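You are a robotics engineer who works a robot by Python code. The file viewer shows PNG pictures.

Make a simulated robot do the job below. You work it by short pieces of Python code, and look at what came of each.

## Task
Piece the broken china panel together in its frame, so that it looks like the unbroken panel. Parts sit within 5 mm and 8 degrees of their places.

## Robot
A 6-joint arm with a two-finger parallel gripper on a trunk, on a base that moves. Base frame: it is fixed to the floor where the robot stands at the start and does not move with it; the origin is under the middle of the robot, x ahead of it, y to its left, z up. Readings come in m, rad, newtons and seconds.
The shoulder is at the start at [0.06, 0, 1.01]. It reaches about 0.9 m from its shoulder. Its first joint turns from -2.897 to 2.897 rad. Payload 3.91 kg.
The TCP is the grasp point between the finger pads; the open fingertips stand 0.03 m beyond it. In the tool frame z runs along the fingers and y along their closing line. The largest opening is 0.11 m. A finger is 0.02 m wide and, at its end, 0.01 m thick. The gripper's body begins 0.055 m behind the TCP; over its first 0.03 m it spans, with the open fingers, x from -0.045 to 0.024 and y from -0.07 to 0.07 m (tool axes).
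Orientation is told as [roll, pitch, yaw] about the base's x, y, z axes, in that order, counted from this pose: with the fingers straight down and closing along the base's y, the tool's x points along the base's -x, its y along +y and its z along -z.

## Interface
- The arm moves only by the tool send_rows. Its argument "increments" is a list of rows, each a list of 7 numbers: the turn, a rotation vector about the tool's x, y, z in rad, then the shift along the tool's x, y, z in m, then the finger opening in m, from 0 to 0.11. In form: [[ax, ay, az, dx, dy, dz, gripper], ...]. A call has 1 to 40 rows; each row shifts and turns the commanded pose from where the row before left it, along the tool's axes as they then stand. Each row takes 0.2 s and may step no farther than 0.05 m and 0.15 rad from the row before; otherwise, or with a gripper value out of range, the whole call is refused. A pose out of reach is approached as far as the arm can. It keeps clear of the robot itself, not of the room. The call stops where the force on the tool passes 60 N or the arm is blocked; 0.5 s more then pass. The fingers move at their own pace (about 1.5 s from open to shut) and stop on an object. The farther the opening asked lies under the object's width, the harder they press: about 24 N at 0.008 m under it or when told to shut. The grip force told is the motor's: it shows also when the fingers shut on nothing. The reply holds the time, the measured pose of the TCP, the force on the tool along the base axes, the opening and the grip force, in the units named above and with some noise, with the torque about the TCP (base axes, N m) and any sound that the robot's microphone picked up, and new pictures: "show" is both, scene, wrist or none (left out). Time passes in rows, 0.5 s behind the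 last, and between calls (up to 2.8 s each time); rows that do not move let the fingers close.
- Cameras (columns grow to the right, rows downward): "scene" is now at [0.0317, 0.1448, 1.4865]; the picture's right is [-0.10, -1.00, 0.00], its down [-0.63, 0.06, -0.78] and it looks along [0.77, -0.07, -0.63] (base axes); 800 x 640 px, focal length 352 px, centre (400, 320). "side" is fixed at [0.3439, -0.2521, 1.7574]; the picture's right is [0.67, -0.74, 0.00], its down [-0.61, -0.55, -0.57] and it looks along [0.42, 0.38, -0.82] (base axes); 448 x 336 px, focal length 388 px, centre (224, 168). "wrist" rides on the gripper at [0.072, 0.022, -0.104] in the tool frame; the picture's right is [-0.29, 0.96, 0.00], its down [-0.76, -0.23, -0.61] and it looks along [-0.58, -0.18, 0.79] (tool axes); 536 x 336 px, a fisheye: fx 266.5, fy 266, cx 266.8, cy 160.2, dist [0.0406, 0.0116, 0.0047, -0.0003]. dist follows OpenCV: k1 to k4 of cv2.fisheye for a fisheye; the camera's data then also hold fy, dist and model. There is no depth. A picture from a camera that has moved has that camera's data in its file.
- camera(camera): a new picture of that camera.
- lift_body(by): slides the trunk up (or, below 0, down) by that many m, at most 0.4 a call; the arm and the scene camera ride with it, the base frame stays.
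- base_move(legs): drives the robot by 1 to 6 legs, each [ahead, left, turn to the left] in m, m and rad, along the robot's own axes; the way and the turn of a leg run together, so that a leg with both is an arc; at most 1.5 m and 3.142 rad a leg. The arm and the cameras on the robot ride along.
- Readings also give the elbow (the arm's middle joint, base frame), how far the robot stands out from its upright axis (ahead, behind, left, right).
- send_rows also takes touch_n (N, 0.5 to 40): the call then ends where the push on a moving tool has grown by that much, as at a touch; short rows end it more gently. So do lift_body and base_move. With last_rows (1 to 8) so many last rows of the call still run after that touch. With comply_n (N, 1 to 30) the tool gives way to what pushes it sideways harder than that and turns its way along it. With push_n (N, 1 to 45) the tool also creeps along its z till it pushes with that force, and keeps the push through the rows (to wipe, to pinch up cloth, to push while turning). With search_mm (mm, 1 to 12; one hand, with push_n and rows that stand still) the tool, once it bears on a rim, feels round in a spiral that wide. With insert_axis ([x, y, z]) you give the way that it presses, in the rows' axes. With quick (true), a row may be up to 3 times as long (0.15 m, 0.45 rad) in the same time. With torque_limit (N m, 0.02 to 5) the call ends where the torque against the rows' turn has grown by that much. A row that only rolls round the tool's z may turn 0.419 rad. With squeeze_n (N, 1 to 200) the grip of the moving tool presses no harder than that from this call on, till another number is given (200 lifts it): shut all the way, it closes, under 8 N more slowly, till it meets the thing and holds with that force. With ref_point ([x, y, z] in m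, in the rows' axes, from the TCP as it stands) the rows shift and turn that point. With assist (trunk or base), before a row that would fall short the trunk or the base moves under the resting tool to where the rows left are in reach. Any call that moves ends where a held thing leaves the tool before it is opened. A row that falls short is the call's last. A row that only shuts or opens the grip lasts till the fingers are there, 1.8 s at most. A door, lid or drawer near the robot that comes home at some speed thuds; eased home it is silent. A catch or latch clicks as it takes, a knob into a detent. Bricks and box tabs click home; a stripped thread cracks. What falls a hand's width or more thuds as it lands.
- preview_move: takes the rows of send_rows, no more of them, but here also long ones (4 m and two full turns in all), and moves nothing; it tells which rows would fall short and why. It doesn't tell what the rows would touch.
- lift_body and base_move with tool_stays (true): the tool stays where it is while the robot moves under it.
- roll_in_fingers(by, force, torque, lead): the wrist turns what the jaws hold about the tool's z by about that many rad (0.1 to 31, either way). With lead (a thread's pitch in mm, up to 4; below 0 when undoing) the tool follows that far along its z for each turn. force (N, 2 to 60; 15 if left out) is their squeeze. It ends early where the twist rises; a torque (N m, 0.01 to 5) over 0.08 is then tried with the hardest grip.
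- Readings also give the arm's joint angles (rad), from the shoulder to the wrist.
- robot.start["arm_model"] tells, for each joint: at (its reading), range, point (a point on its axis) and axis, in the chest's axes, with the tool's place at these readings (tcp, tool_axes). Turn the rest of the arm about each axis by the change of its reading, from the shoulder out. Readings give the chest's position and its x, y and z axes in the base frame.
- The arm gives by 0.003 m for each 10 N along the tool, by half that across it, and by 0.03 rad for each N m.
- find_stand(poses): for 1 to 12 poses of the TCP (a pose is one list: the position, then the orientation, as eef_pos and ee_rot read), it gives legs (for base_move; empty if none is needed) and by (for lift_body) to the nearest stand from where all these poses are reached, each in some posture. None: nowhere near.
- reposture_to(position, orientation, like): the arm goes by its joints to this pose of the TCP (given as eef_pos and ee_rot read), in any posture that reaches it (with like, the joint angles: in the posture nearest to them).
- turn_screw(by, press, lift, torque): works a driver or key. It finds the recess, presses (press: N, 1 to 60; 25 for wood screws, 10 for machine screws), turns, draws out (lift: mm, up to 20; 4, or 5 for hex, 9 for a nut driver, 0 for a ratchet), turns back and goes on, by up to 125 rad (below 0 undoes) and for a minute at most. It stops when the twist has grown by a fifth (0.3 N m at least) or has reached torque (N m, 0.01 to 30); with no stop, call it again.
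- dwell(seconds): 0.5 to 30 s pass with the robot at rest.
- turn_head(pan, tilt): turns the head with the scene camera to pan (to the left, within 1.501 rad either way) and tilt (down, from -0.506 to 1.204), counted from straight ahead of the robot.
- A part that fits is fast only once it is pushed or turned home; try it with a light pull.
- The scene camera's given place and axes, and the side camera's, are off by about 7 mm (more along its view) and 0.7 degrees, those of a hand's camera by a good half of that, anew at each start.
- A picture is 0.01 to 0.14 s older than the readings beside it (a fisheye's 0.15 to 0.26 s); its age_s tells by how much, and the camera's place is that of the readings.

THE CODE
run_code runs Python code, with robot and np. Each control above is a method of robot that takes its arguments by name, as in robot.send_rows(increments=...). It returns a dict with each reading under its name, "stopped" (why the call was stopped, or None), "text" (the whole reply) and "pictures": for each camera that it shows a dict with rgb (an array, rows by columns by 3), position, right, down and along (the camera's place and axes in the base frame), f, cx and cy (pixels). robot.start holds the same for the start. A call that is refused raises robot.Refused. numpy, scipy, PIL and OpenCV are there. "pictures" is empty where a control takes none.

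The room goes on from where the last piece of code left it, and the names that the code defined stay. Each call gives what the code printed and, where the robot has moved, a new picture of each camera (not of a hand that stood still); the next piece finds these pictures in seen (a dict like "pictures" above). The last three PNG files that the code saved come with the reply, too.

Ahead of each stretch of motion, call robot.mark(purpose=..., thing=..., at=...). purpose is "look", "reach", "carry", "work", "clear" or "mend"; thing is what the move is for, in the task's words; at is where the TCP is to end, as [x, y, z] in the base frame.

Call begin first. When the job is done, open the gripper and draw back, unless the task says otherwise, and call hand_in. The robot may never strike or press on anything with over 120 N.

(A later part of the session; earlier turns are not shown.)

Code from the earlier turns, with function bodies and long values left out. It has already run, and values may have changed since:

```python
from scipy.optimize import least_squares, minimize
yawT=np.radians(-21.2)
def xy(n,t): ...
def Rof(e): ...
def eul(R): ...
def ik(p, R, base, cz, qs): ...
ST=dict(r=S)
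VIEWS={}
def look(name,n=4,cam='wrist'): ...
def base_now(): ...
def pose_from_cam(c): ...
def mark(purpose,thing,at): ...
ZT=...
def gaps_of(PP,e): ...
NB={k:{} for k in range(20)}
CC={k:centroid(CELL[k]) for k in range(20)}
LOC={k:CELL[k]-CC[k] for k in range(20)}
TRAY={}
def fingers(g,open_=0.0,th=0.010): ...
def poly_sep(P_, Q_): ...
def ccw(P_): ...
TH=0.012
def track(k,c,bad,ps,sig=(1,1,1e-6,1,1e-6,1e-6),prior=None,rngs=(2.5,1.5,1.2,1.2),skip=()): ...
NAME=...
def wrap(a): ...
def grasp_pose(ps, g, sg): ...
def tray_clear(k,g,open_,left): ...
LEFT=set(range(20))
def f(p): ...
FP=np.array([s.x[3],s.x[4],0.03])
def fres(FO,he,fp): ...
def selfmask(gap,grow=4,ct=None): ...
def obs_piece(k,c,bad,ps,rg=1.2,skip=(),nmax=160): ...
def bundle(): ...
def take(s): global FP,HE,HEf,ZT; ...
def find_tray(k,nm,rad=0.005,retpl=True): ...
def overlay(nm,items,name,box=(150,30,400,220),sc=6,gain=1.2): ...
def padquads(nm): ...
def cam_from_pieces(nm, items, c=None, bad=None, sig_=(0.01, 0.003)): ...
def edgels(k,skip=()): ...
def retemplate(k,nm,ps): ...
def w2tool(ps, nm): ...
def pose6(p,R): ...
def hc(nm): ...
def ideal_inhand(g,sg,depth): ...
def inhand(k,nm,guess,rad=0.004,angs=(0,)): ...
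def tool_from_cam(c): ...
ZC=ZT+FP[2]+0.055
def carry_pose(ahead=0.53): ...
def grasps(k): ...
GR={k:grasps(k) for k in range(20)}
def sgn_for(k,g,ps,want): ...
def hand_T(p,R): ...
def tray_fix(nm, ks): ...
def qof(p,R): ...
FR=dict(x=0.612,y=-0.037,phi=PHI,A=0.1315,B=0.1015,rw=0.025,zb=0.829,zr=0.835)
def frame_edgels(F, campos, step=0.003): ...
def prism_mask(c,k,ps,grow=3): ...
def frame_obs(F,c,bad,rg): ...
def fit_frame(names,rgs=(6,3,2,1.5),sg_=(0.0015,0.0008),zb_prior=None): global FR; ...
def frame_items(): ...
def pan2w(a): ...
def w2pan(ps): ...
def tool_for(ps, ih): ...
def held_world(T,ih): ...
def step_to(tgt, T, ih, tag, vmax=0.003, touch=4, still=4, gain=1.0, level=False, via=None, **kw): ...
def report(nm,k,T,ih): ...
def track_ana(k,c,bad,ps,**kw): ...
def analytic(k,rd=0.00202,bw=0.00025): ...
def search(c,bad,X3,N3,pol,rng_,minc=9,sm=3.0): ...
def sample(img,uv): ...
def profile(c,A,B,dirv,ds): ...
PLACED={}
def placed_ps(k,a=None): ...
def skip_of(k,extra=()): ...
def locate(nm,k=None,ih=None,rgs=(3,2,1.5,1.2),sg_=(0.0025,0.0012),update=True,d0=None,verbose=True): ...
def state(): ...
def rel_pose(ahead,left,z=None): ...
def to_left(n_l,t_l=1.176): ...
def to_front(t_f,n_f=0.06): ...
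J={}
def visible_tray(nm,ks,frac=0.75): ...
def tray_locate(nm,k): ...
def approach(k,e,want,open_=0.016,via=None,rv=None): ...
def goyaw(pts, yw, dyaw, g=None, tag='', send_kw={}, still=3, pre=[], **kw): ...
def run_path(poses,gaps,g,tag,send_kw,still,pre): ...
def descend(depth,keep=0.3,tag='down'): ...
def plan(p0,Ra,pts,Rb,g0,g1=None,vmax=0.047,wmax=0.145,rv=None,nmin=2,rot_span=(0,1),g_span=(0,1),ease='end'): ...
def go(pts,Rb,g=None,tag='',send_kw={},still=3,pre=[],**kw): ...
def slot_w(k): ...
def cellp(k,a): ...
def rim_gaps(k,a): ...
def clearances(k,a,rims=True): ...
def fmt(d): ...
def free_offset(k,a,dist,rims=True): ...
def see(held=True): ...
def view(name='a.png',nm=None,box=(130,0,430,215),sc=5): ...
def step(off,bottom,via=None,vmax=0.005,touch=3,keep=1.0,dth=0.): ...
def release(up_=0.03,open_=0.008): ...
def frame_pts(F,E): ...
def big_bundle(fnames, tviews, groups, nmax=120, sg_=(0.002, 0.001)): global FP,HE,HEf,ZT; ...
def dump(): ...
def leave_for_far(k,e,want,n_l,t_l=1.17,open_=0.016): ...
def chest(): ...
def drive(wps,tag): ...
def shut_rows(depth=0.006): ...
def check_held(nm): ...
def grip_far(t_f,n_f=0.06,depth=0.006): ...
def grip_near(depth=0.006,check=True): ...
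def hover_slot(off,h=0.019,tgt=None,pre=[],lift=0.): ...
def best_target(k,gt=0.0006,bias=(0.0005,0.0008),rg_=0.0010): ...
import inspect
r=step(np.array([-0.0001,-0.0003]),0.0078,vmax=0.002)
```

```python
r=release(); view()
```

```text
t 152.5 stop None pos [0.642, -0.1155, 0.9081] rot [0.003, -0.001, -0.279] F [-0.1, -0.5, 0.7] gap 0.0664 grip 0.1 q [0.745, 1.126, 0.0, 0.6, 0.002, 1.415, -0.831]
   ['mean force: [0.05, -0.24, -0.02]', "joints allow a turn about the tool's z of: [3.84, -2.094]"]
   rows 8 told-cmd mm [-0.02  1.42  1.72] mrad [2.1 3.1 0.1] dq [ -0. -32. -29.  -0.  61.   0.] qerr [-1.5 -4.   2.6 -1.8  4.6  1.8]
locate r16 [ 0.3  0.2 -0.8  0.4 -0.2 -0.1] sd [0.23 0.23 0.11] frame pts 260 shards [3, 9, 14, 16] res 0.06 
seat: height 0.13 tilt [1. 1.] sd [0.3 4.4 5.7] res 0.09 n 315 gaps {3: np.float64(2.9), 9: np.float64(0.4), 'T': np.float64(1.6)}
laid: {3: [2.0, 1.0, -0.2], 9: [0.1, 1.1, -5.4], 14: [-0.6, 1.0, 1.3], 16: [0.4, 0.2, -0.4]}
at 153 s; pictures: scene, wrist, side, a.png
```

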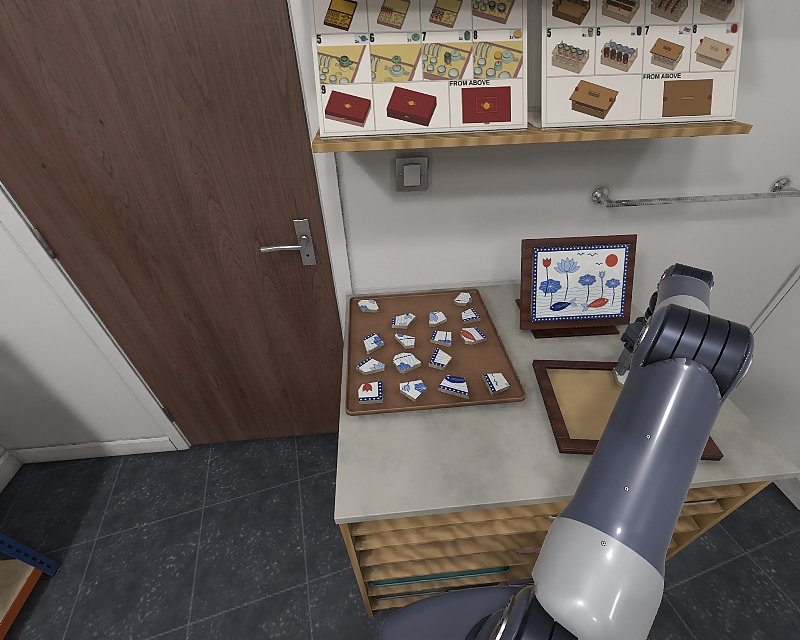

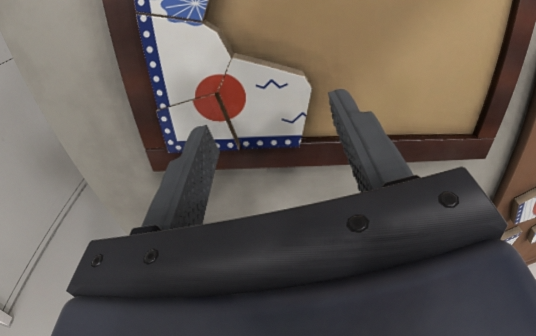

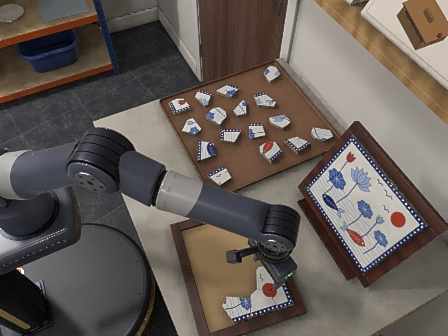

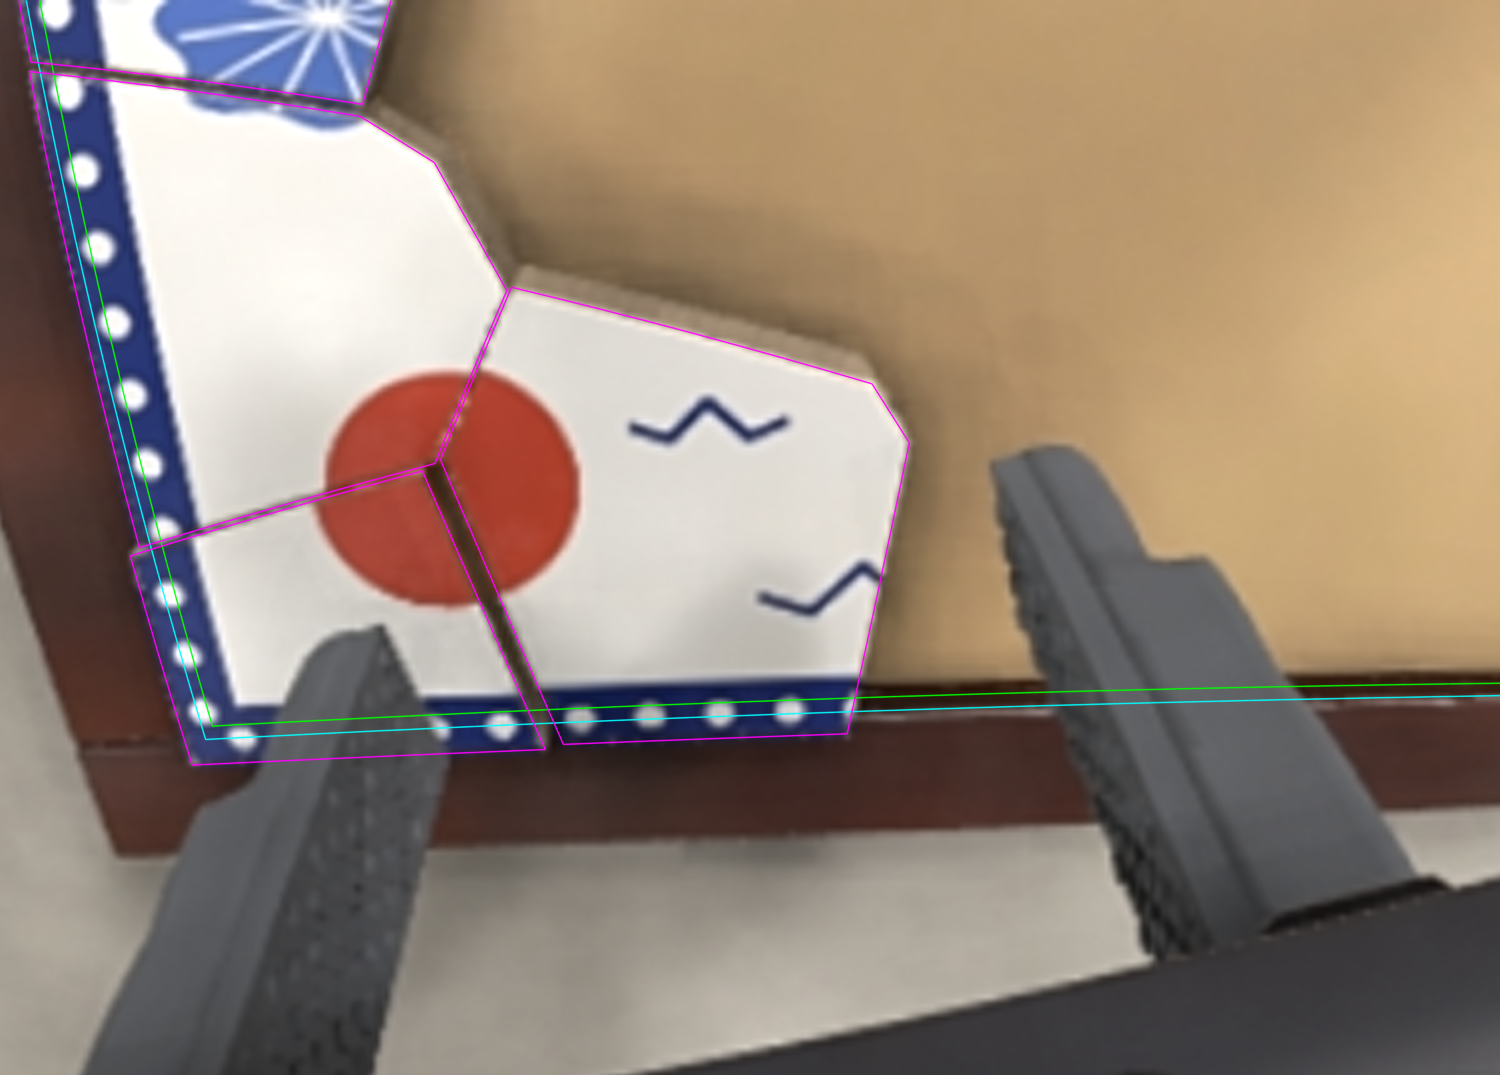

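```python
dump()
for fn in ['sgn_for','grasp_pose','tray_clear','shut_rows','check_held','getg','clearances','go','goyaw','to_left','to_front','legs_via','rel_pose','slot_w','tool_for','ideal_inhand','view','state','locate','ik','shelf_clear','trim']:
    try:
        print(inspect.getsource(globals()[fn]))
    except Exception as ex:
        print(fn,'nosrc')
print(ZC,ZT,FP,TH,FR)
```

```text
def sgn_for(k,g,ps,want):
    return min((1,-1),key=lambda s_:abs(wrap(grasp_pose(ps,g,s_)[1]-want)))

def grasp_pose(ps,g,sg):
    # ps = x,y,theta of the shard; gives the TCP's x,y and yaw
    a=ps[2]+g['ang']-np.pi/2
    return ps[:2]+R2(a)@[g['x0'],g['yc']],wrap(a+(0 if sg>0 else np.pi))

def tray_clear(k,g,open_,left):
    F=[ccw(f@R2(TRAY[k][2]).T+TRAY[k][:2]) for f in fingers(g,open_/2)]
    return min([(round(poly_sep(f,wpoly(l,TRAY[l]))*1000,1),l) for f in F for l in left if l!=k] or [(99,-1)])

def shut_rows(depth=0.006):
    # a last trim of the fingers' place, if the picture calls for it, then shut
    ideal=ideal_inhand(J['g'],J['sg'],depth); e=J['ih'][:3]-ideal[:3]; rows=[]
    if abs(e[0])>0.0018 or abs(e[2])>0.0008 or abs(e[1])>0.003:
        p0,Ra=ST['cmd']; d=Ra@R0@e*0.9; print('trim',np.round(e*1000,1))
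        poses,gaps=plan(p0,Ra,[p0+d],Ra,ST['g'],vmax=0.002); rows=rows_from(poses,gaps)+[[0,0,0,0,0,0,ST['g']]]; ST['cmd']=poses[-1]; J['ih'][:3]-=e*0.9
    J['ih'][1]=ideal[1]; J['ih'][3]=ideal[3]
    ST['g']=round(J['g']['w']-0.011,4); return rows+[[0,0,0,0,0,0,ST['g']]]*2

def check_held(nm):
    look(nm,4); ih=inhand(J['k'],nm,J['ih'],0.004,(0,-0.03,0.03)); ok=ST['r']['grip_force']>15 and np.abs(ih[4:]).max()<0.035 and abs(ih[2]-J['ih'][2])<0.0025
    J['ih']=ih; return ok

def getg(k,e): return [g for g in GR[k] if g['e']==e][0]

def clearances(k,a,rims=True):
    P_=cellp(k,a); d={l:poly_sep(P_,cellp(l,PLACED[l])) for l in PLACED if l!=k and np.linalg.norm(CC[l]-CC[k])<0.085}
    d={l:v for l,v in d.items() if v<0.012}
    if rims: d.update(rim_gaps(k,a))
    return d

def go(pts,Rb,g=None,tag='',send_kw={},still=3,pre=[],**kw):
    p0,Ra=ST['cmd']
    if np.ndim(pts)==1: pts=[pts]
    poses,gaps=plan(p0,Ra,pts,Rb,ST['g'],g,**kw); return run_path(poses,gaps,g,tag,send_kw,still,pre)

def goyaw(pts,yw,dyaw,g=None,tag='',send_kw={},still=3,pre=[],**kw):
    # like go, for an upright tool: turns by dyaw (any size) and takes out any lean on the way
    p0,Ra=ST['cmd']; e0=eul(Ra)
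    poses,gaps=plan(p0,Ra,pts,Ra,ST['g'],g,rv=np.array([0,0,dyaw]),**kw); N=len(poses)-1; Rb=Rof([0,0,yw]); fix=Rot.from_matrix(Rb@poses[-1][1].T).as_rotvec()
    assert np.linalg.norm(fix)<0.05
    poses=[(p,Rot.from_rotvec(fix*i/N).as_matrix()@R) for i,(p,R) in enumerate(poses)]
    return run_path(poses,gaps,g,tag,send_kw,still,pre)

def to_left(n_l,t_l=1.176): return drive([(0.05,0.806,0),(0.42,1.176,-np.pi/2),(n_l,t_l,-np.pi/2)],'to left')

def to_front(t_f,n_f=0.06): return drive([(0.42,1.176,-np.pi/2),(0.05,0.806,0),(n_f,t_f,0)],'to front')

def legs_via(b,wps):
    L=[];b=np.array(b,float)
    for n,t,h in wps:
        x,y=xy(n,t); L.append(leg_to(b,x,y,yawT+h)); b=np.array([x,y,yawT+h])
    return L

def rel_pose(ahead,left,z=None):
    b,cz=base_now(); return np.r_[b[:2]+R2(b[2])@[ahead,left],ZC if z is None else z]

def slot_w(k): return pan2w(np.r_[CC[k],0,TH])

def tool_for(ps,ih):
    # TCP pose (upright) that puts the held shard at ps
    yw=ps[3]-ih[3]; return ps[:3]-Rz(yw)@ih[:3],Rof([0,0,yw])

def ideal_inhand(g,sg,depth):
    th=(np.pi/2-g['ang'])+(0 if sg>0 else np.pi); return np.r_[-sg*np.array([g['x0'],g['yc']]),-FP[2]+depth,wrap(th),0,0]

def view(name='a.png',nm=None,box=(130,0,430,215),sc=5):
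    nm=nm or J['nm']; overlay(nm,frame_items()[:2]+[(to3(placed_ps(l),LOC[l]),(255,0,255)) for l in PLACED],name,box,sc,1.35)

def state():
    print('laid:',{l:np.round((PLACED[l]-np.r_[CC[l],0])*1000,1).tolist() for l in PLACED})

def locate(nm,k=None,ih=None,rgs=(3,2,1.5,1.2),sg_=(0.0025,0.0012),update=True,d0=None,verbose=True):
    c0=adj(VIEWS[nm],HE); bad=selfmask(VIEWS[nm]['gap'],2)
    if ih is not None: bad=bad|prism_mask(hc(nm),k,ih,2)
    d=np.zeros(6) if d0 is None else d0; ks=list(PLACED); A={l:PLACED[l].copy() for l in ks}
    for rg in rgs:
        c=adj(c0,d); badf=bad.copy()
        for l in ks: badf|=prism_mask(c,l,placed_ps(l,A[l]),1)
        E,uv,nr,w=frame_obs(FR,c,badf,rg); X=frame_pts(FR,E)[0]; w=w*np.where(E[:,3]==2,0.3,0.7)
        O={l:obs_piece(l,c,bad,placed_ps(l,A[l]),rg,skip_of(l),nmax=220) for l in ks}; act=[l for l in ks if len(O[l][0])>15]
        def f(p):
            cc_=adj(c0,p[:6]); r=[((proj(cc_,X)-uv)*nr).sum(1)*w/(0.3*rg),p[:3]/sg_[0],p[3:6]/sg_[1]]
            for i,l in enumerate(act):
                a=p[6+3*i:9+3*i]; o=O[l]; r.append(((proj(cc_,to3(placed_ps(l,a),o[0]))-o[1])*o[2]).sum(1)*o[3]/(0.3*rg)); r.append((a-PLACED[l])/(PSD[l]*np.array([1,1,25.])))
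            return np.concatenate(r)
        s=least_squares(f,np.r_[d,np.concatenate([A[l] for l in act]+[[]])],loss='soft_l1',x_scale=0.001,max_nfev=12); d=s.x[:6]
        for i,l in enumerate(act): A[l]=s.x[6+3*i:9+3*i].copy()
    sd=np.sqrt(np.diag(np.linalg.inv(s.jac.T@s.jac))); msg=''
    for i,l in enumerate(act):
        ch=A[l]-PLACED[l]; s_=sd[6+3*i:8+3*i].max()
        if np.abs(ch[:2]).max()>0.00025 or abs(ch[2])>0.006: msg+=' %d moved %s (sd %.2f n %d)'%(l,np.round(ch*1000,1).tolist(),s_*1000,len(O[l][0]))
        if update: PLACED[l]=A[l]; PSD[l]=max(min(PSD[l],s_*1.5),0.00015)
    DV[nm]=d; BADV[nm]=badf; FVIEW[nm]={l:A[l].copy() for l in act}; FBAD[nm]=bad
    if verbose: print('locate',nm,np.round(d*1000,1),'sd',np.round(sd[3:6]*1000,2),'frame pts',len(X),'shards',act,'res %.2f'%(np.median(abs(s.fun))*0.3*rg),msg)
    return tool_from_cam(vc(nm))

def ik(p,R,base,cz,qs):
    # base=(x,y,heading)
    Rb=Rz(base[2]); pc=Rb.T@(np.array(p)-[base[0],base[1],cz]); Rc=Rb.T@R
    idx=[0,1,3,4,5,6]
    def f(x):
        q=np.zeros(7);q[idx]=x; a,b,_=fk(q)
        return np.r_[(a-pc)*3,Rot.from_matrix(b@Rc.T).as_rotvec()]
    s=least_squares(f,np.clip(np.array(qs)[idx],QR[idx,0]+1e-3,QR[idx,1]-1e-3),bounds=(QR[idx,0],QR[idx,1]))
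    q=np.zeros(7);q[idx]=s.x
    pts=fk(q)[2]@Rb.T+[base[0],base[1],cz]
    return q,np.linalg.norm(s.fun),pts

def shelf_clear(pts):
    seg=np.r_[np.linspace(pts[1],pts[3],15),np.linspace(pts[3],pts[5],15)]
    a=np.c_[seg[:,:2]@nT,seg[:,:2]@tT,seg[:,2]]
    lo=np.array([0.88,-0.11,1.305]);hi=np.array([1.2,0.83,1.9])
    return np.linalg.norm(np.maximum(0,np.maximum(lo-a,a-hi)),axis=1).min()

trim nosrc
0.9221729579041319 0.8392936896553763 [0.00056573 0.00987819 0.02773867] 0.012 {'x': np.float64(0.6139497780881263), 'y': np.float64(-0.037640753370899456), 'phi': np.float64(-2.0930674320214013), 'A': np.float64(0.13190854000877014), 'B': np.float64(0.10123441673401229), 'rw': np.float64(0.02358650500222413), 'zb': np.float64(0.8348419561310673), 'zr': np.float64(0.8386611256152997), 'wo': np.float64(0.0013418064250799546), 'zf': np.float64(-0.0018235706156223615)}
at 153 s; pictures: none, as the robot has not moved
```

```python
print(GR[7][0])
def options(k,base_pick=None,base_place=None):
    b,cz=base_now()
    bp=b if base_pick is None else np.r_[xy(*base_pick[:2]),yawT+base_pick[2]]
    bl=b if base_place is None else np.r_[xy(*base_place[:2]),yawT+base_place[2]]
    q0=np.array([0,1.1,0,0.65,0,1.35,0])
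    for g in GR[k]:
        Fs=[ccw(f+CC[k]) for f in fingers(g,0.005)]
        over=[[l for l in PLACED if poly_sep(f,cellp(l,PLACED[l]))<0.001] for f in Fs]
        s='%d e%d w %.1f com %.1f room %s over %s'%(k,g['e'],g['w']*1000,g['x0']*1000,tray_clear(k,g,0.016,LEFT),over)
        for sg in (1,-1):
            pxy,yw=grasp_pose(TRAY[k],g,sg); q,er,pts=ik(np.r_[pxy,ZT+FP[2]-0.006],Rof([0,0,yw]),bp,cz,q0)
            ih=ideal_inhand(g,sg,0.006); p,R=tool_for(slot_w(k),ih); q2,er2,_=ik(p,R,bl,cz,q0)
            s+='\n     sg %+d pick %4.0f q7 %5.2f err %.4f | place %4.0f q7 %5.2f err %.4f  turn %.2f'%(sg,np.degrees(wrap(yw-yawT)),q[6],er,np.degrees(wrap(eul(R)[2]-yawT)),q2[6],er2,q2[6]-q[6])
        print(s)
for k in (7,15,5): options(k)
print(ST['r']['joint angles'])
```

```text
{'k': 7, 'e': 0, 'ang': np.float64(2.1426325293407054), 'x0': np.float64(-0.007891624907774678), 'yc': np.float64(-0.004735259750978319), 'w': np.float64(0.03965518748084042), 'fl': (np.float64(-0.017891624907774677), np.float64(0.002108375092225322)), 'xm': np.float64(-0.007891624907774678), 'sl': [np.float64(39.90543759264594), np.float64(34.87139105922505)], 'mar': np.float64(0.009999999999999998), 'sc': np.float64(6.8433500368901266)}
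7 e0 w 39.7 com -7.9 room (np.float64(20.0), 6) over [[], [14]]
     sg +1 pick   30 q7 -0.42 err 0.0000 | place  -66 q7  0.32 err 0.0000  turn 0.74
     sg -1 pick -150 q7  2.73 err 0.0000 | place  114 q7 -2.82 err 0.0000  turn -5.54
7 e3 w 39.7 com 8.1 room (np.float64(7.5), 6) over [[14], []]
     sg +1 pick -115 q7  2.12 err 0.0000 | place  149 q7 -3.00 err 0.2861  turn -5.12
     sg -1 pick   65 q7 -1.02 err 0.0000 | place  -31 q7 -0.28 err 0.0000  turn 0.74
7 e4 w 66.4 com -3.2 room (np.float64(23.4), 6) over [[9, 14], []]
     sg +1 pick  -41 q7  0.84 err 0.0000 | place -137 q7  1.57 err 0.0000  turn 0.73
     sg -1 pick  139 q7 -2.30 err 0.0000 | place   43 q7 -1.57 err 0.0000  turn 0.73
7 e2 w 56.3 com -15.3 room (np.float64(20.0), 2) over [[14], [9]]
     sg +1 pick  170 q7 -2.85 err 0.0056 | place   74 q7 -2.14 err 0.0000  turn 0.71
     sg -1 pick  -10 q7  0.29 err 0.0056 | place -106 q7  1.00 err 0.0000  turn 0.71
7 e1 w 54.4 com 21.1 room (np.float64(6.7), 6) over [[], [9, 14]]
     sg +1 pick   94 q7 -1.49 err 0.0000 | place   -2 q7 -0.76 err 0.0000  turn 0.72
     sg -1 pick  -86 q7  1.66 err 0.0000 | place  178 q7 -3.00 err 0.5531  turn -4.66
15 e1 w 57.7 com 14.7 room (np.float64(36.7), 10) over [[], [16]]
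     sg +1 pick  110 q7 -2.12 err 0.0000 | place    4 q7 -0.72 err 0.0000  turn 1.40
     sg -1 pick  -70 q7  1.02 err 0.0000 | place -176 q7  2.42 err 0.0000  turn 1.40
15 e3 w 58.4 com -16.7 room (np.float64(45.9), 10) over [[16], []]
     sg +1 pick  -93 q7  1.41 err 0.0000 | place  162 q7 -3.00 err 0.3564  turn -4.42
     sg -1 pick   87 q7 -1.73 err 0.0000 | place  -18 q7 -0.33 err 0.0000  turn 1.40
15 e0 w 48.3 com -19.0 room (np.float64(34.8), 10) over [[], []]
     sg +1 pick    7 q7 -0.37 err 0.0000 | place  -99 q7  1.09 err 0.0000  turn 1.46
     sg -1 pick -173 q7  2.78 err 0.0000 | place   81 q7 -2.05 err 0.0000  turn -4.83
15 e2 w 49.1 com 28.0 room (np.float64(36.1), 10) over [[], []]
     sg +1 pick -168 q7  2.68 err 0.0000 | place   87 q7 -2.13 err 0.0000  turn -4.81
     sg -1 pick   12 q7 -0.46 err 0.0000 | place  -93 q7  1.01 err 0.0000  turn 1.48
5 e1 w 54.3 com 0.9 room (np.float64(32.4), 6) over [[16], []]
     sg +1 pick   45 q7 -0.64 err 0.0000 | place -117 q7  1.27 err 0.0000  turn 1.91
     sg -1 pick -135 q7  2.50 err 0.0000 | place   63 q7 -1.87 err 0.0000  turn -4.37
5 e4 w 53.2 com -2.8 room (np.float64(20.5), 6) over [[], [16]]
     sg +1 pick  -83 q7  1.62 err 0.0000 | place  114 q7 -2.75 err 0.0000  turn -4.37
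     sg -1 pick   97 q7 -1.52 err 0.0000 | place  -66 q7  0.39 err 0.0000  turn 1.91
5 e2 w 57.8 com 9.7 room (np.float64(22.4), 0) over [[], [9, 14]]
     sg +1 pick  135 q7 -2.18 err 0.0000 | place  -28 q7 -0.29 err 0.0000  turn 1.89
     sg -1 pick  -45 q7  0.96 err 0.0000 | place  152 q7 -3.00 err 0.3104  turn -3.97
5 e0 w 63.7 com 1.4 room (np.float64(8.9), 10) over [[9, 16], []]
     sg +1 pick   -3 q7  0.21 err 0.0000 | place -166 q7  2.12 err 0.0000  turn 1.91
     sg -1 pick  177 q7 -2.94 err 0.0000 | place   14 q7 -1.02 err 0.0000  turn 1.91
5 e3 w 58.3 com -11.8 room (np.float64(21.3), 0) over [[], [9, 16]]
     sg +1 pick -157 q7  2.91 err 0.0000 | place   40 q7 -1.49 err 0.0000  turn -4.40
     sg -1 pick   23 q7 -0.23 err 0.0000 | place -140 q7  1.65 err 0.0000  turn 1.89
[0.745, 1.126, 0.0, 0.6, 0.002, 1.415, -0.831]
at 153 s; pictures: none, as the robot has not moved
```

```python
r=approach(7,0,yawT+np.radians(30))
if not r['stopped']:
    r=descend(0.0062,keep=0.7)
```

```text
q [-0.1   1.31  0.    0.32 -0.    1.51 -0.42] ik 0.0000 shelf 0.225 finger room (np.float64(20.0), 6) reach 0.682
t 157.6 stop None pos [1.0097, 0.283, 0.8793] rot [-0.001, 0.004, 0.151] F [0.0, -0.2, 0.5] gap 0.0555 grip 0.0 q [-0.098, 1.311, 0.0, 0.311, -0.002, 1.522, -0.419]
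   ['mean force: [0.13, -0.22, -0.16]', "joints allow a turn about the tool's z of: [3.316, -2.443]"]
   rows 22 told-cmd mm [-0.27  0.03 -0.53] mrad [ 0.1  5.3 -1.6] dq [-846.  179. -279.   -3.  102.  415.] qerr [-0.3  5.  -8.5 -1.3  8.7  1.9]
tray h7 [1, 7, 12, 13, 17] cc 0.91 [-4.  -0.3 -1.9  1.9 -0.5  0.2] res 0.08
shard vs map [-0.33 -0.03  0.41  0.89  0.67  1.69] res 0.12
step [ -0.5   -1.84 -17.19] 0.6
t 159.6 stop None pos [1.0089, 0.2801, 0.8617] rot [-0.001, 0.004, 0.153] F [0.5, 0.0, -0.6] gap 0.0555 grip 0.0 q [-0.094, 1.33, 0.0, 0.323, -0.002, 1.491, -0.422]
   ['mean force: [-0.33, -0.03, 0.12]', "joints allow a turn about the tool's z of: [3.316, -2.443]"]
   rows 9 told-cmd mm [ 0.51 -0.81  0.92] mrad [-2.9  3.6 -1.8] dq [  3.  16.  19.   0. -35.  -3.] qerr [ -0.2   6.2 -15.3  -3.7  11.9   2.3]
tray g7 [1, 7, 12, 13, 17, 18] cc 0.96 [-2.1  1.9  0.3  0.4 -1.6  0.7] res 0.08
in hand 7 cc 0.97 rms 0.12 n 486 depth 5.93 vs guess [ 0.64  1.84 -0.27  1.15] tilt [ 2.5 -2.6] sd [0.12 0.03 0.2  1.53 4.37 4.04]
at 160 s; pictures: scene, wrist, side
```

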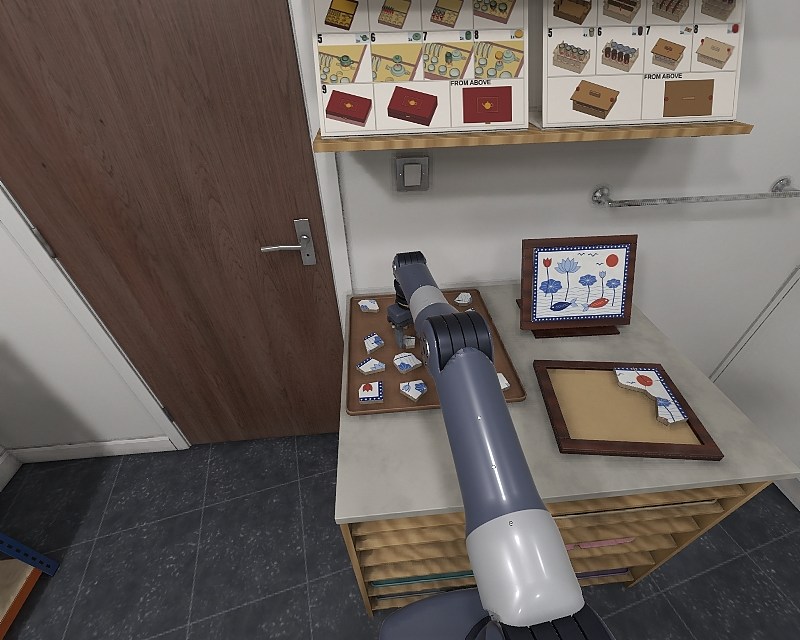

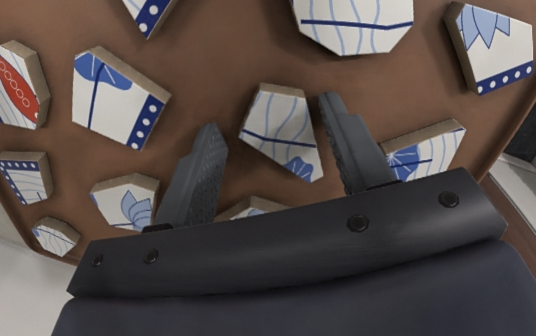

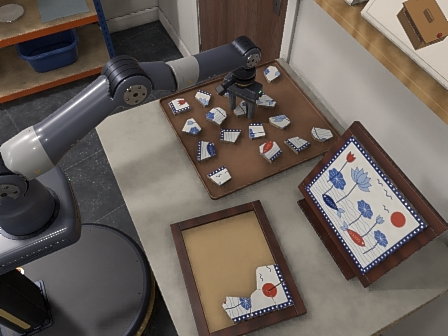

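```python
ok=grip_near(0.006)
if ok:
    tg=best_target(7); off=free_offset(7,tg,0.005,rims=True); print(off)
    r=hover_slot(off,h=0.019,tgt=tg,lift=1)
    view()
```

```text
t 161.4 stop None pos [1.0079, 0.2802, 0.882] rot [-0.001, 0.005, 0.153] F [-0.1, -0.2, -0.8] gap 0.0387 grip 24.0 q [-0.094, 1.307, 0.0, 0.312, -0.002, 1.524, -0.422]
   ["joints allow a turn about the tool's z of: [3.316, -2.443]"]
   rows 6 told-cmd mm [-0.67 -0.39 -0.67] mrad [-0.8  4.5 -0.3] dq [ -0. -18. -23.  -0.  41.  -0.] qerr [ 0.2  2.3 -2.7 -2.   4.5  0.2]
in hand 7 cc 0.90 rms 0.10 n 372 depth 5.92 vs guess [ 0.17 -0.07 -0.01  7.97] tilt [ 0.4 -3.7] sd [0.27 0.1  0.47 3.07 5.41 7.47]
[-0.00489074 -0.00103956]
target [0.2 1.5 0.2] {9: np.float64(0.7), 14: np.float64(0.6)} hover {9: np.float64(4.6), 14: np.float64(4.7)}
t 167.2 stop None pos [0.567, -0.07, 0.8882] rot [-0.003, 0.0, -1.531] F [-0.3, -0.5, 0.4] gap 0.0387 grip 24.5 q [0.826, 0.93, 0.0, 1.04, -0.002, 1.171, 0.339]
   ['mean force: [-0.07, -0.29, -0.78]', "joints allow a turn about the tool's z of: [2.618, -3.316]"]
   rows 25 told-cmd mm [ 1.02  1.04 -0.94] mrad [ 1.4  1.4 -0. ] dq [ 924. -381.  735.   -0. -354.  757.] qerr [-2.6  0.7  1.7 -0.8 -0.7  2.9]
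in hand 7 cc 0.71 rms 0.31 n 264 depth 7.01 vs guess [-0.98 -0.34  1.09 15.26] tilt [20.6 -2.3] sd [0.36 0.13 0.62 4.29 7.78 9.81]
locate s7_0 [-1.4  0.5 -1.9 -1.   0.5  0.3] sd [0.23 0.22 0.13] frame pts 213 shards [14, 16] res 0.05 
held-target [-5.95 -2.27 17.08] bottom 19.3 tips 24.3 gaps {9: np.float64(6.1), 14: np.float64(4.7)} true-told [-1.1 -0.5  0.2] lean [ -1. -18.]
at 167 s; pictures: scene, wrist, side, a.png
```

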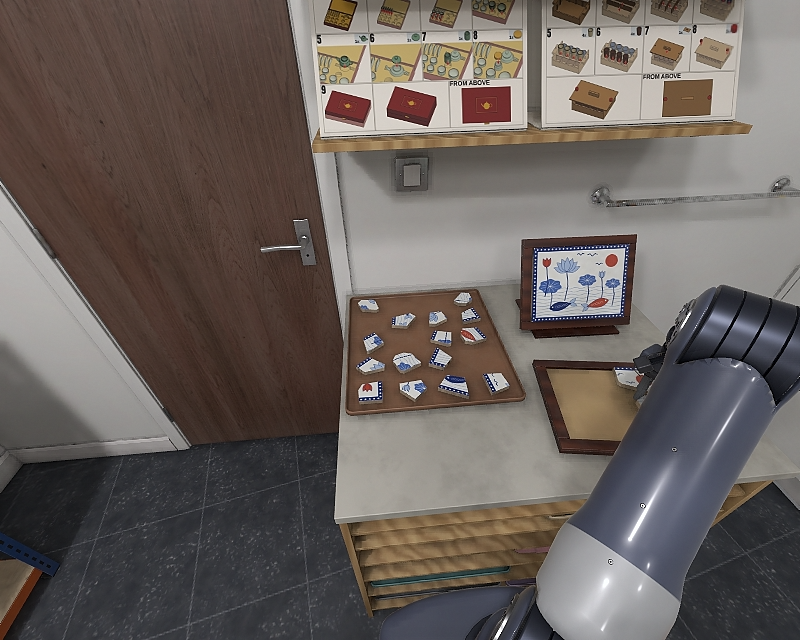

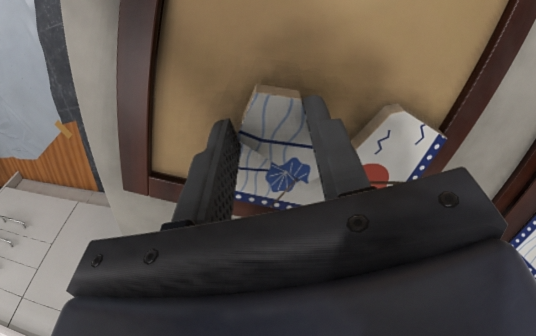

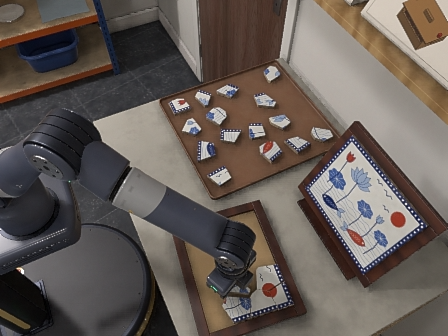

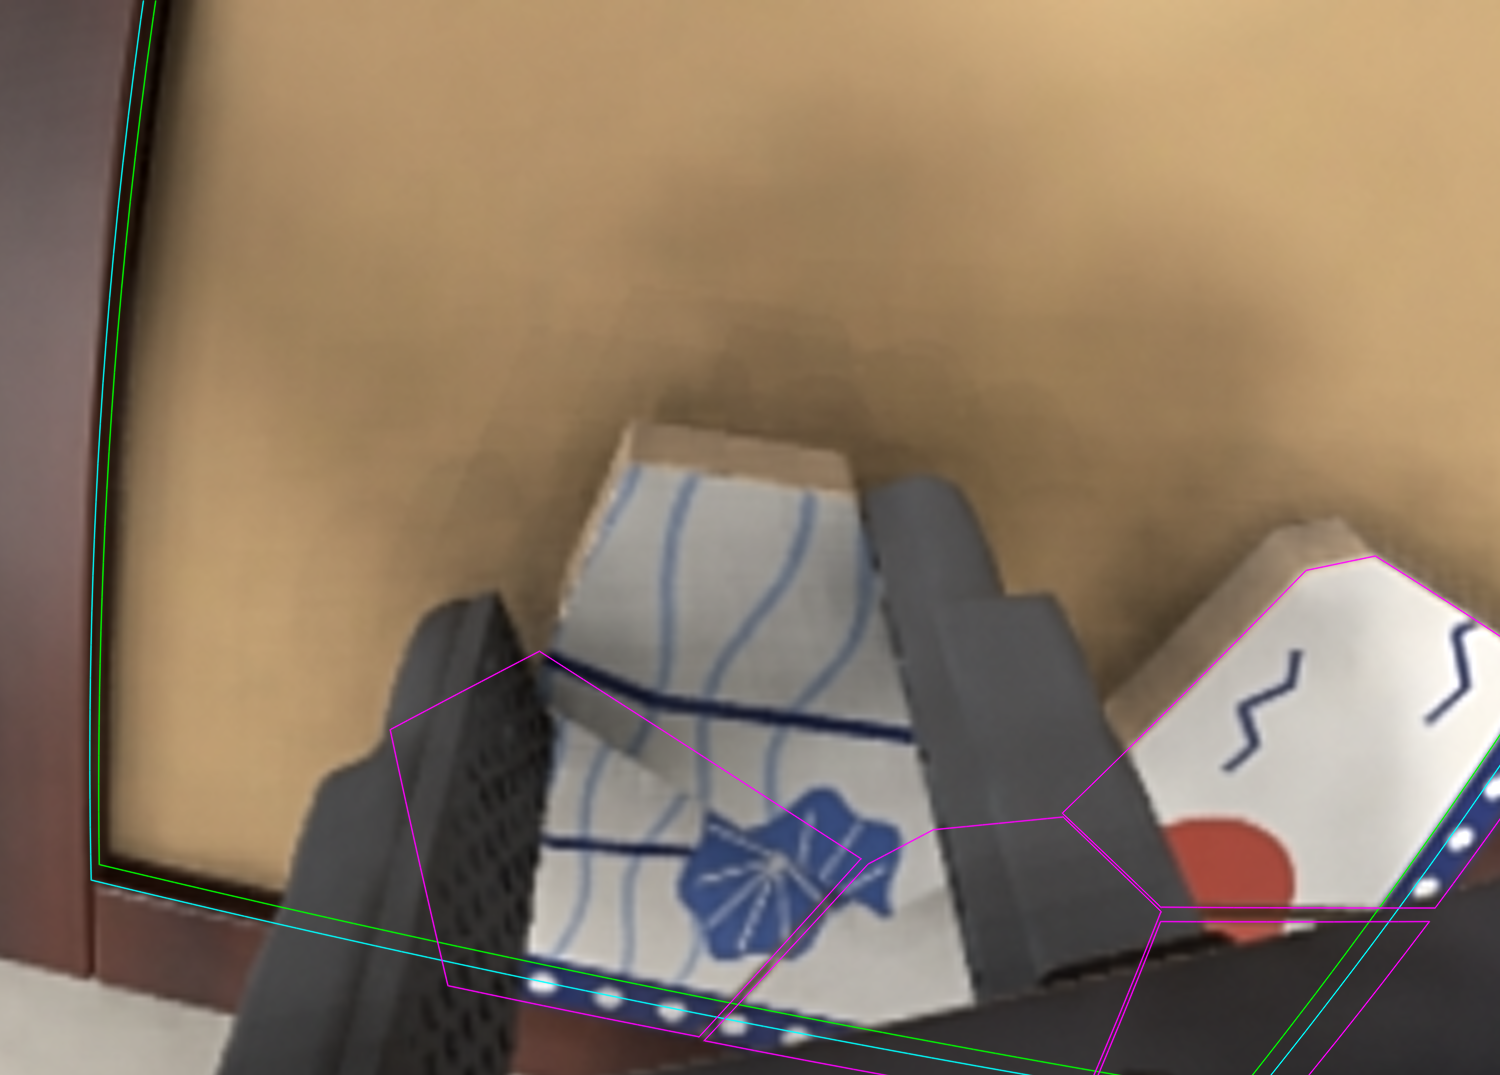

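```python
from PIL import Image
def crop(nm,box=(215,70,345,215),sc=6):
    im=VIEWS[nm]['rgb'] if 'rgb' in VIEWS[nm] else VIEWS[nm]['img']
    im=np.clip(np.asarray(im,float)*1.3,0,255).astype(np.uint8)
    return np.array(Image.fromarray(im).crop(box).resize(((box[2]-box[0])*sc,(box[3]-box[1])*sc),Image.BICUBIC))
print(VIEWS['l7'].keys())
Image.fromarray(np.hstack([crop('l7'),crop('s7_0')])).save('a.png')
```

```text
dict_keys(['position', 'right', 'down', 'along', 'f', 'cx', 'cy', 'fy', 'dist', 'model', 'age_s', 'rgb', 'eef', 'rot', 'gap', 'q'])
at 167 s; pictures: a.png
```

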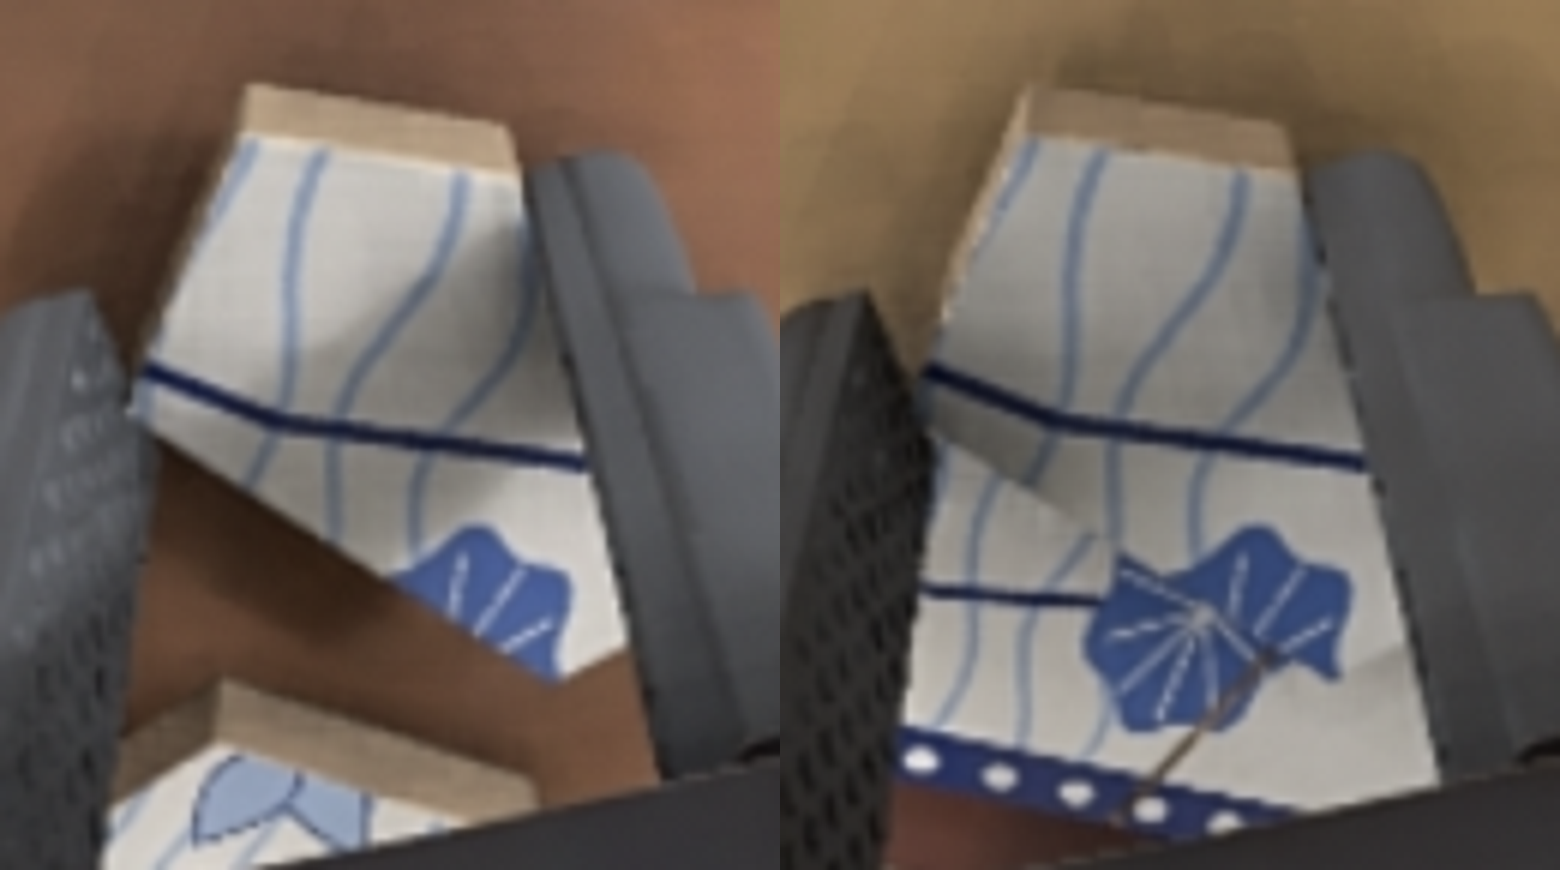

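```python
def inhand2(k,nm):
    # change of the in-hand pose since the lift picture, from the painted pattern alone
    sk=tuple(range(len(LOC[k]))); ih0=J['ih0']; sig=(.001,.001,.0006,.01,.012,.012); out=[]
    for n_ in (J['nm0'],nm):
        p2,inf=track(k,hc(n_),selfmask(VIEWS[n_]['gap'],2),ih0,sig=sig,prior=ih0,skip=sk,rngs=(1.5,1.2,1.2)); out.append((p2,inf))
    d=out[1][0]-out[0][0]; inf=out[1][1]
    print('in hand change',np.round(d*1000,2),'res %.2f/%.2f n %d'%(out[0][1]['rms'],inf['rms'],inf['n']),'depth %.2f'%((ih0[2]+d[2]+FP[2])*1000))
    return ih0+d
def check_held(nm):
    look(nm,6); ih=inhand(J['k'],nm,J['ih'],0.004,(0,-0.03,0.03)); ok=ST['r']['grip_force']>15 and np.abs(ih[4:]).max()<0.035 and abs(ih[2]-J['ih'][2])<0.0025
    J['ih']=ih; J['ih0']=ih.copy(); J['nm0']=nm; return ok
def see(held=True,again=False):
    k=J['k']
    if again: nm=J['nm']
    else: nm='s%d_%d'%(k,J['n']); J['n']+=1; look(nm,6)
    J['ih']=inhand2(k,nm); J['T']=locate(nm,k,J['ih']); J['nm']=nm
    a=w2pan(held_world(J['T'],J['ih'])); J['a']=a; told=pose_from_cam(VIEWS[nm])
    print('held-target',np.round((a[:3]-J['tgt'])*1000,2),'bottom %.1f tips %.1f'%((a[3]-TH)*1000,(J['T'][0][2]-FP[2]-FR['zb'])*1000),'gaps',fmt(clearances(k,a[:3])),'true-told',np.round((J['T'][0]-told[0])*1000,1),'lean',np.round(held_world(J['T'],J['ih'])[4:]*1000))
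g=J['g']; ih=ideal_inhand(g,J['sg'],0.0059); ih[0]+=0.0006
J['ih0']=inhand(7,'l7',ih,0.004,(0,-0.03,0.03)); J['nm0']='l7'
see(again=True)
```

```text
in hand 7 cc 0.91 rms 0.10 n 372 depth 5.91 vs guess [ 0.21 -0.07  0.01  7.98] tilt [ 0.3 -3.8] sd [0.27 0.1  0.47 3.06 5.41 7.47]
in hand change [-0.03  0.01 -0.01  0.05 -0.02  0.29] res 0.09/0.11 n 306 depth 5.91
locate s7_0 [-1.3  0.5 -1.9 -1.   0.5  0.3] sd [0.23 0.22 0.12] frame pts 213 shards [14, 16] res 0.05 
held-target [-5.35 -1.46  1.87] bottom 18.2 tips 24.3 gaps {9: np.float64(5.2), 14: np.float64(4.7)} true-told [-1.1 -0.5  0.2] lean [-3.  2.]
at 167 s; pictures: none, as the robot has not moved
```

```python
r=step(np.array([-0.0008,-0.0002]),0.0072,via=[0.35,0.35,0.85],keep=0.7,vmax=0.004); print(r['stopped'])
```

```text
step mm [ -0.86  -4.25 -11.3 ] mrad -1.9
t 169.2 stop None pos [0.5655, -0.0738, 0.8782] rot [-0.003, 0.001, -1.531] F [0.0, -0.1, -0.7] gap 0.0387 grip 23.9 q [0.831, 0.955, 0.0, 1.026, -0.002, 1.161, 0.332]
   ['mean force: [-0.1, -0.04, -0.53]', "joints allow a turn about the tool's z of: [2.618, -3.316]"]
   rows 9 told-cmd mm [0.21 1.73 1.1 ] mrad [0.9 1.8 2.9] dq [  4.  25. -10.  -0. -15.  -2.] qerr [-1.9 -4.7  5.4 -1.4  0.8 -0.4]
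in hand change [-0.03  0.01 -0.01  0.06  0.12  0.16] res 0.09/0.10 n 311 depth 5.91
locate s7_1 [-0.6  0.3 -1.1  0.2  0.2  0.7] sd [0.21 0.21 0.11] frame pts 209 shards [14, 16] res 0.06 
held-target [-1.85 -0.04  2.22] bottom 8.4 tips 14.5 gaps {9: np.float64(1.9), 14: np.float64(1.9)} true-told [ 0.  -0.7 -0.4] lean [-3.  2.]
None
at 169 s; pictures: scene, wrist, side
```

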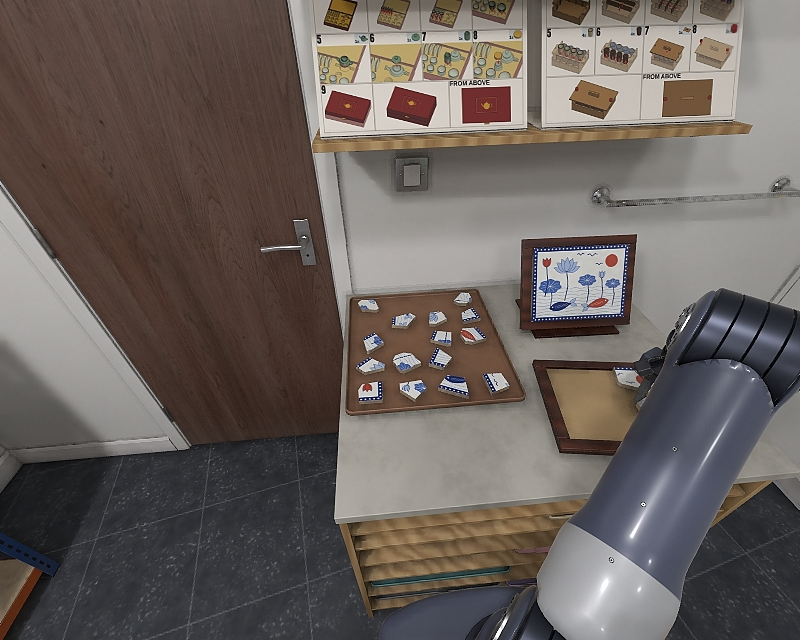

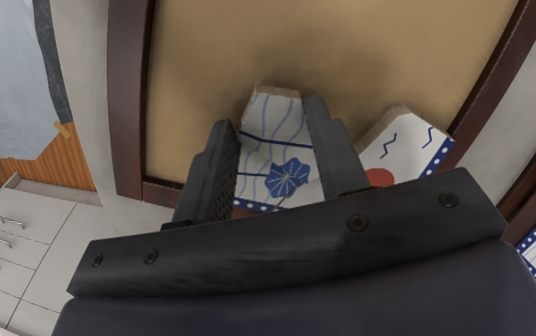

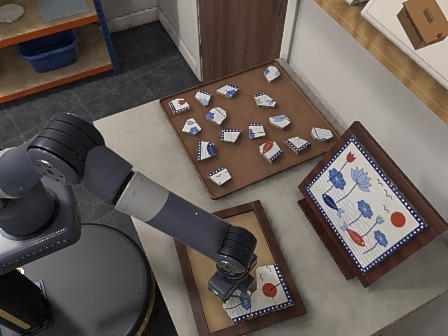

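```python
r=step(np.array([0.0,0.0]),0.0070,vmax=0.002); print(r['stopped'])
```

```text
step mm [-0.87 -1.61 -1.42] mrad -2.2
t 170.6 stop None pos [0.5642, -0.0767, 0.8763] rot [-0.002, 0.001, -1.535] F [0.4, 0.3, -0.6] gap 0.0387 grip 24.0 q [0.834, 0.962, 0.0, 1.019, 0.0, 1.162, 0.337]
   ['mean force: [0.06, 0.51, -0.44]', "joints allow a turn about the tool's z of: [2.618, -3.316]"]
   rows 6 told-cmd mm [0.69 0.71 0.57] mrad [ 3.1  2.  -2.6] dq [ 2.  5. -5.  0. -0. -0.] qerr [-1.8  0.1 -2.  -0.8  5.6  4.8]
in hand change [-0.03  0.01 -0.01  0.09  0.07  0.28] res 0.09/0.11 n 316 depth 5.90
locate s7_2 [-1.4 -0.1 -0.8 -0.5 -0.1  0.1] sd [0.22 0.23 0.15] frame pts 214 shards [14, 16] res 0.06  14 moved [0.4, -0.2, -2.9] (sd 0.15 n 220)
held-target [ 0.41 -0.   -6.03] bottom 6.8 tips 12.9 gaps {9: np.float64(0.5), 14: np.float64(0.3)} true-told [-0.6  0.   0. ] lean [-2.  2.]
None
at 171 s; pictures: scene, wrist, side
```

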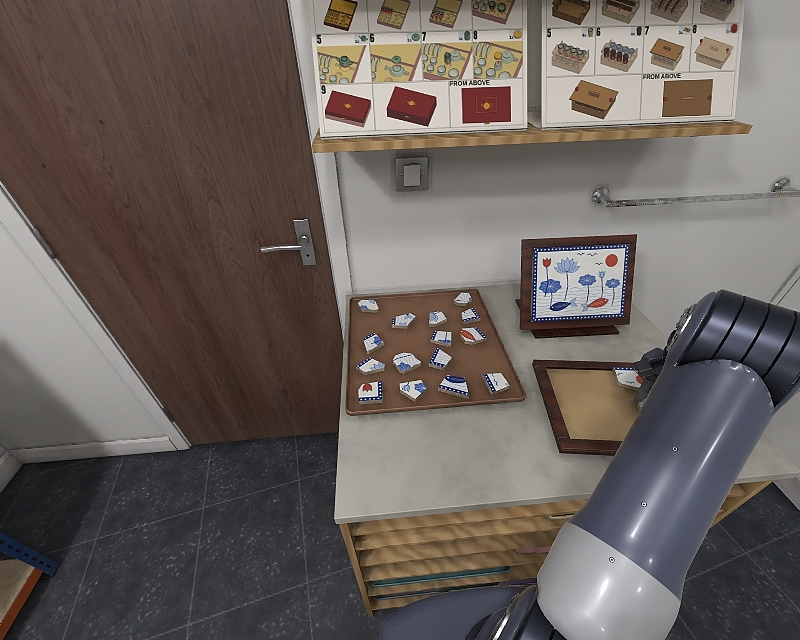

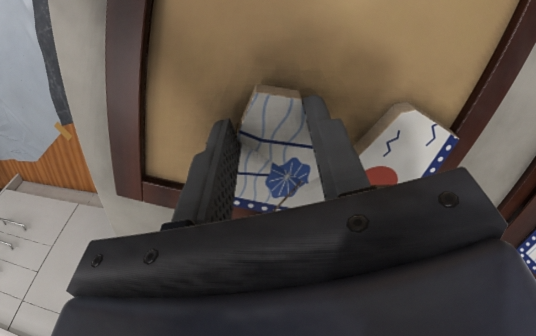

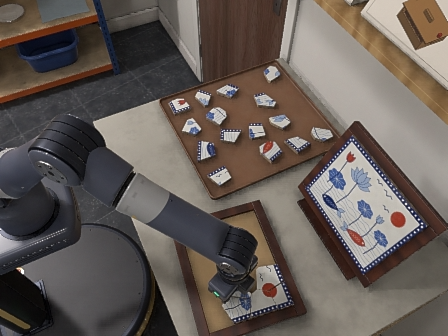

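```python
r=release(); view(); dump()
```

```text
t 172.6 stop None pos [0.5653, -0.0767, 0.906] rot [-0.002, 0.003, -1.535] F [0.0, 0.3, 0.4] gap 0.048 grip 0.1 q [0.834, 0.923, 0.0, 0.99, 0.0, 1.23, 0.339]
   ['mean force: [0.27, -0.17, 0.11]', "joints allow a turn about the tool's z of: [2.618, -3.316]"]
   rows 8 told-cmd mm [ 0.25 -0.89  0.75] mrad [ 3.2  1.5 -2.5] dq [ -0. -40. -22.   0.  63.  -0.] qerr [ 0.1  3.4 -9.  -0.3  9.   2.5]
locate r7 [-1.9 -1.1 -1.4  0.4 -0.8 -0.8] sd [0.27 0.24 0.13] frame pts 218 shards [9, 14, 16, 7] res 0.06  14 moved [0.3, 0.0, -0.8] (sd 0.13 n 220) 7 moved [0.2, -0.6, 3.7] (sd 0.13 n 220)
seat: height 1.60 tilt [ 23. -26.] sd [0.4 8.4 9.3] res 0.21 n 460 gaps {9: np.float64(0.8), 14: np.float64(0.1)}
laid: {3: [2.0, 1.0, -0.2], 9: [-0.2, 1.3, -5.1], 14: [-0.1, 1.0, -4.1], 16: [0.2, 0.3, 0.5], 7: [0.8, 0.9, -2.1]}
at 173 s; pictures: scene, wrist, side, a.png
```

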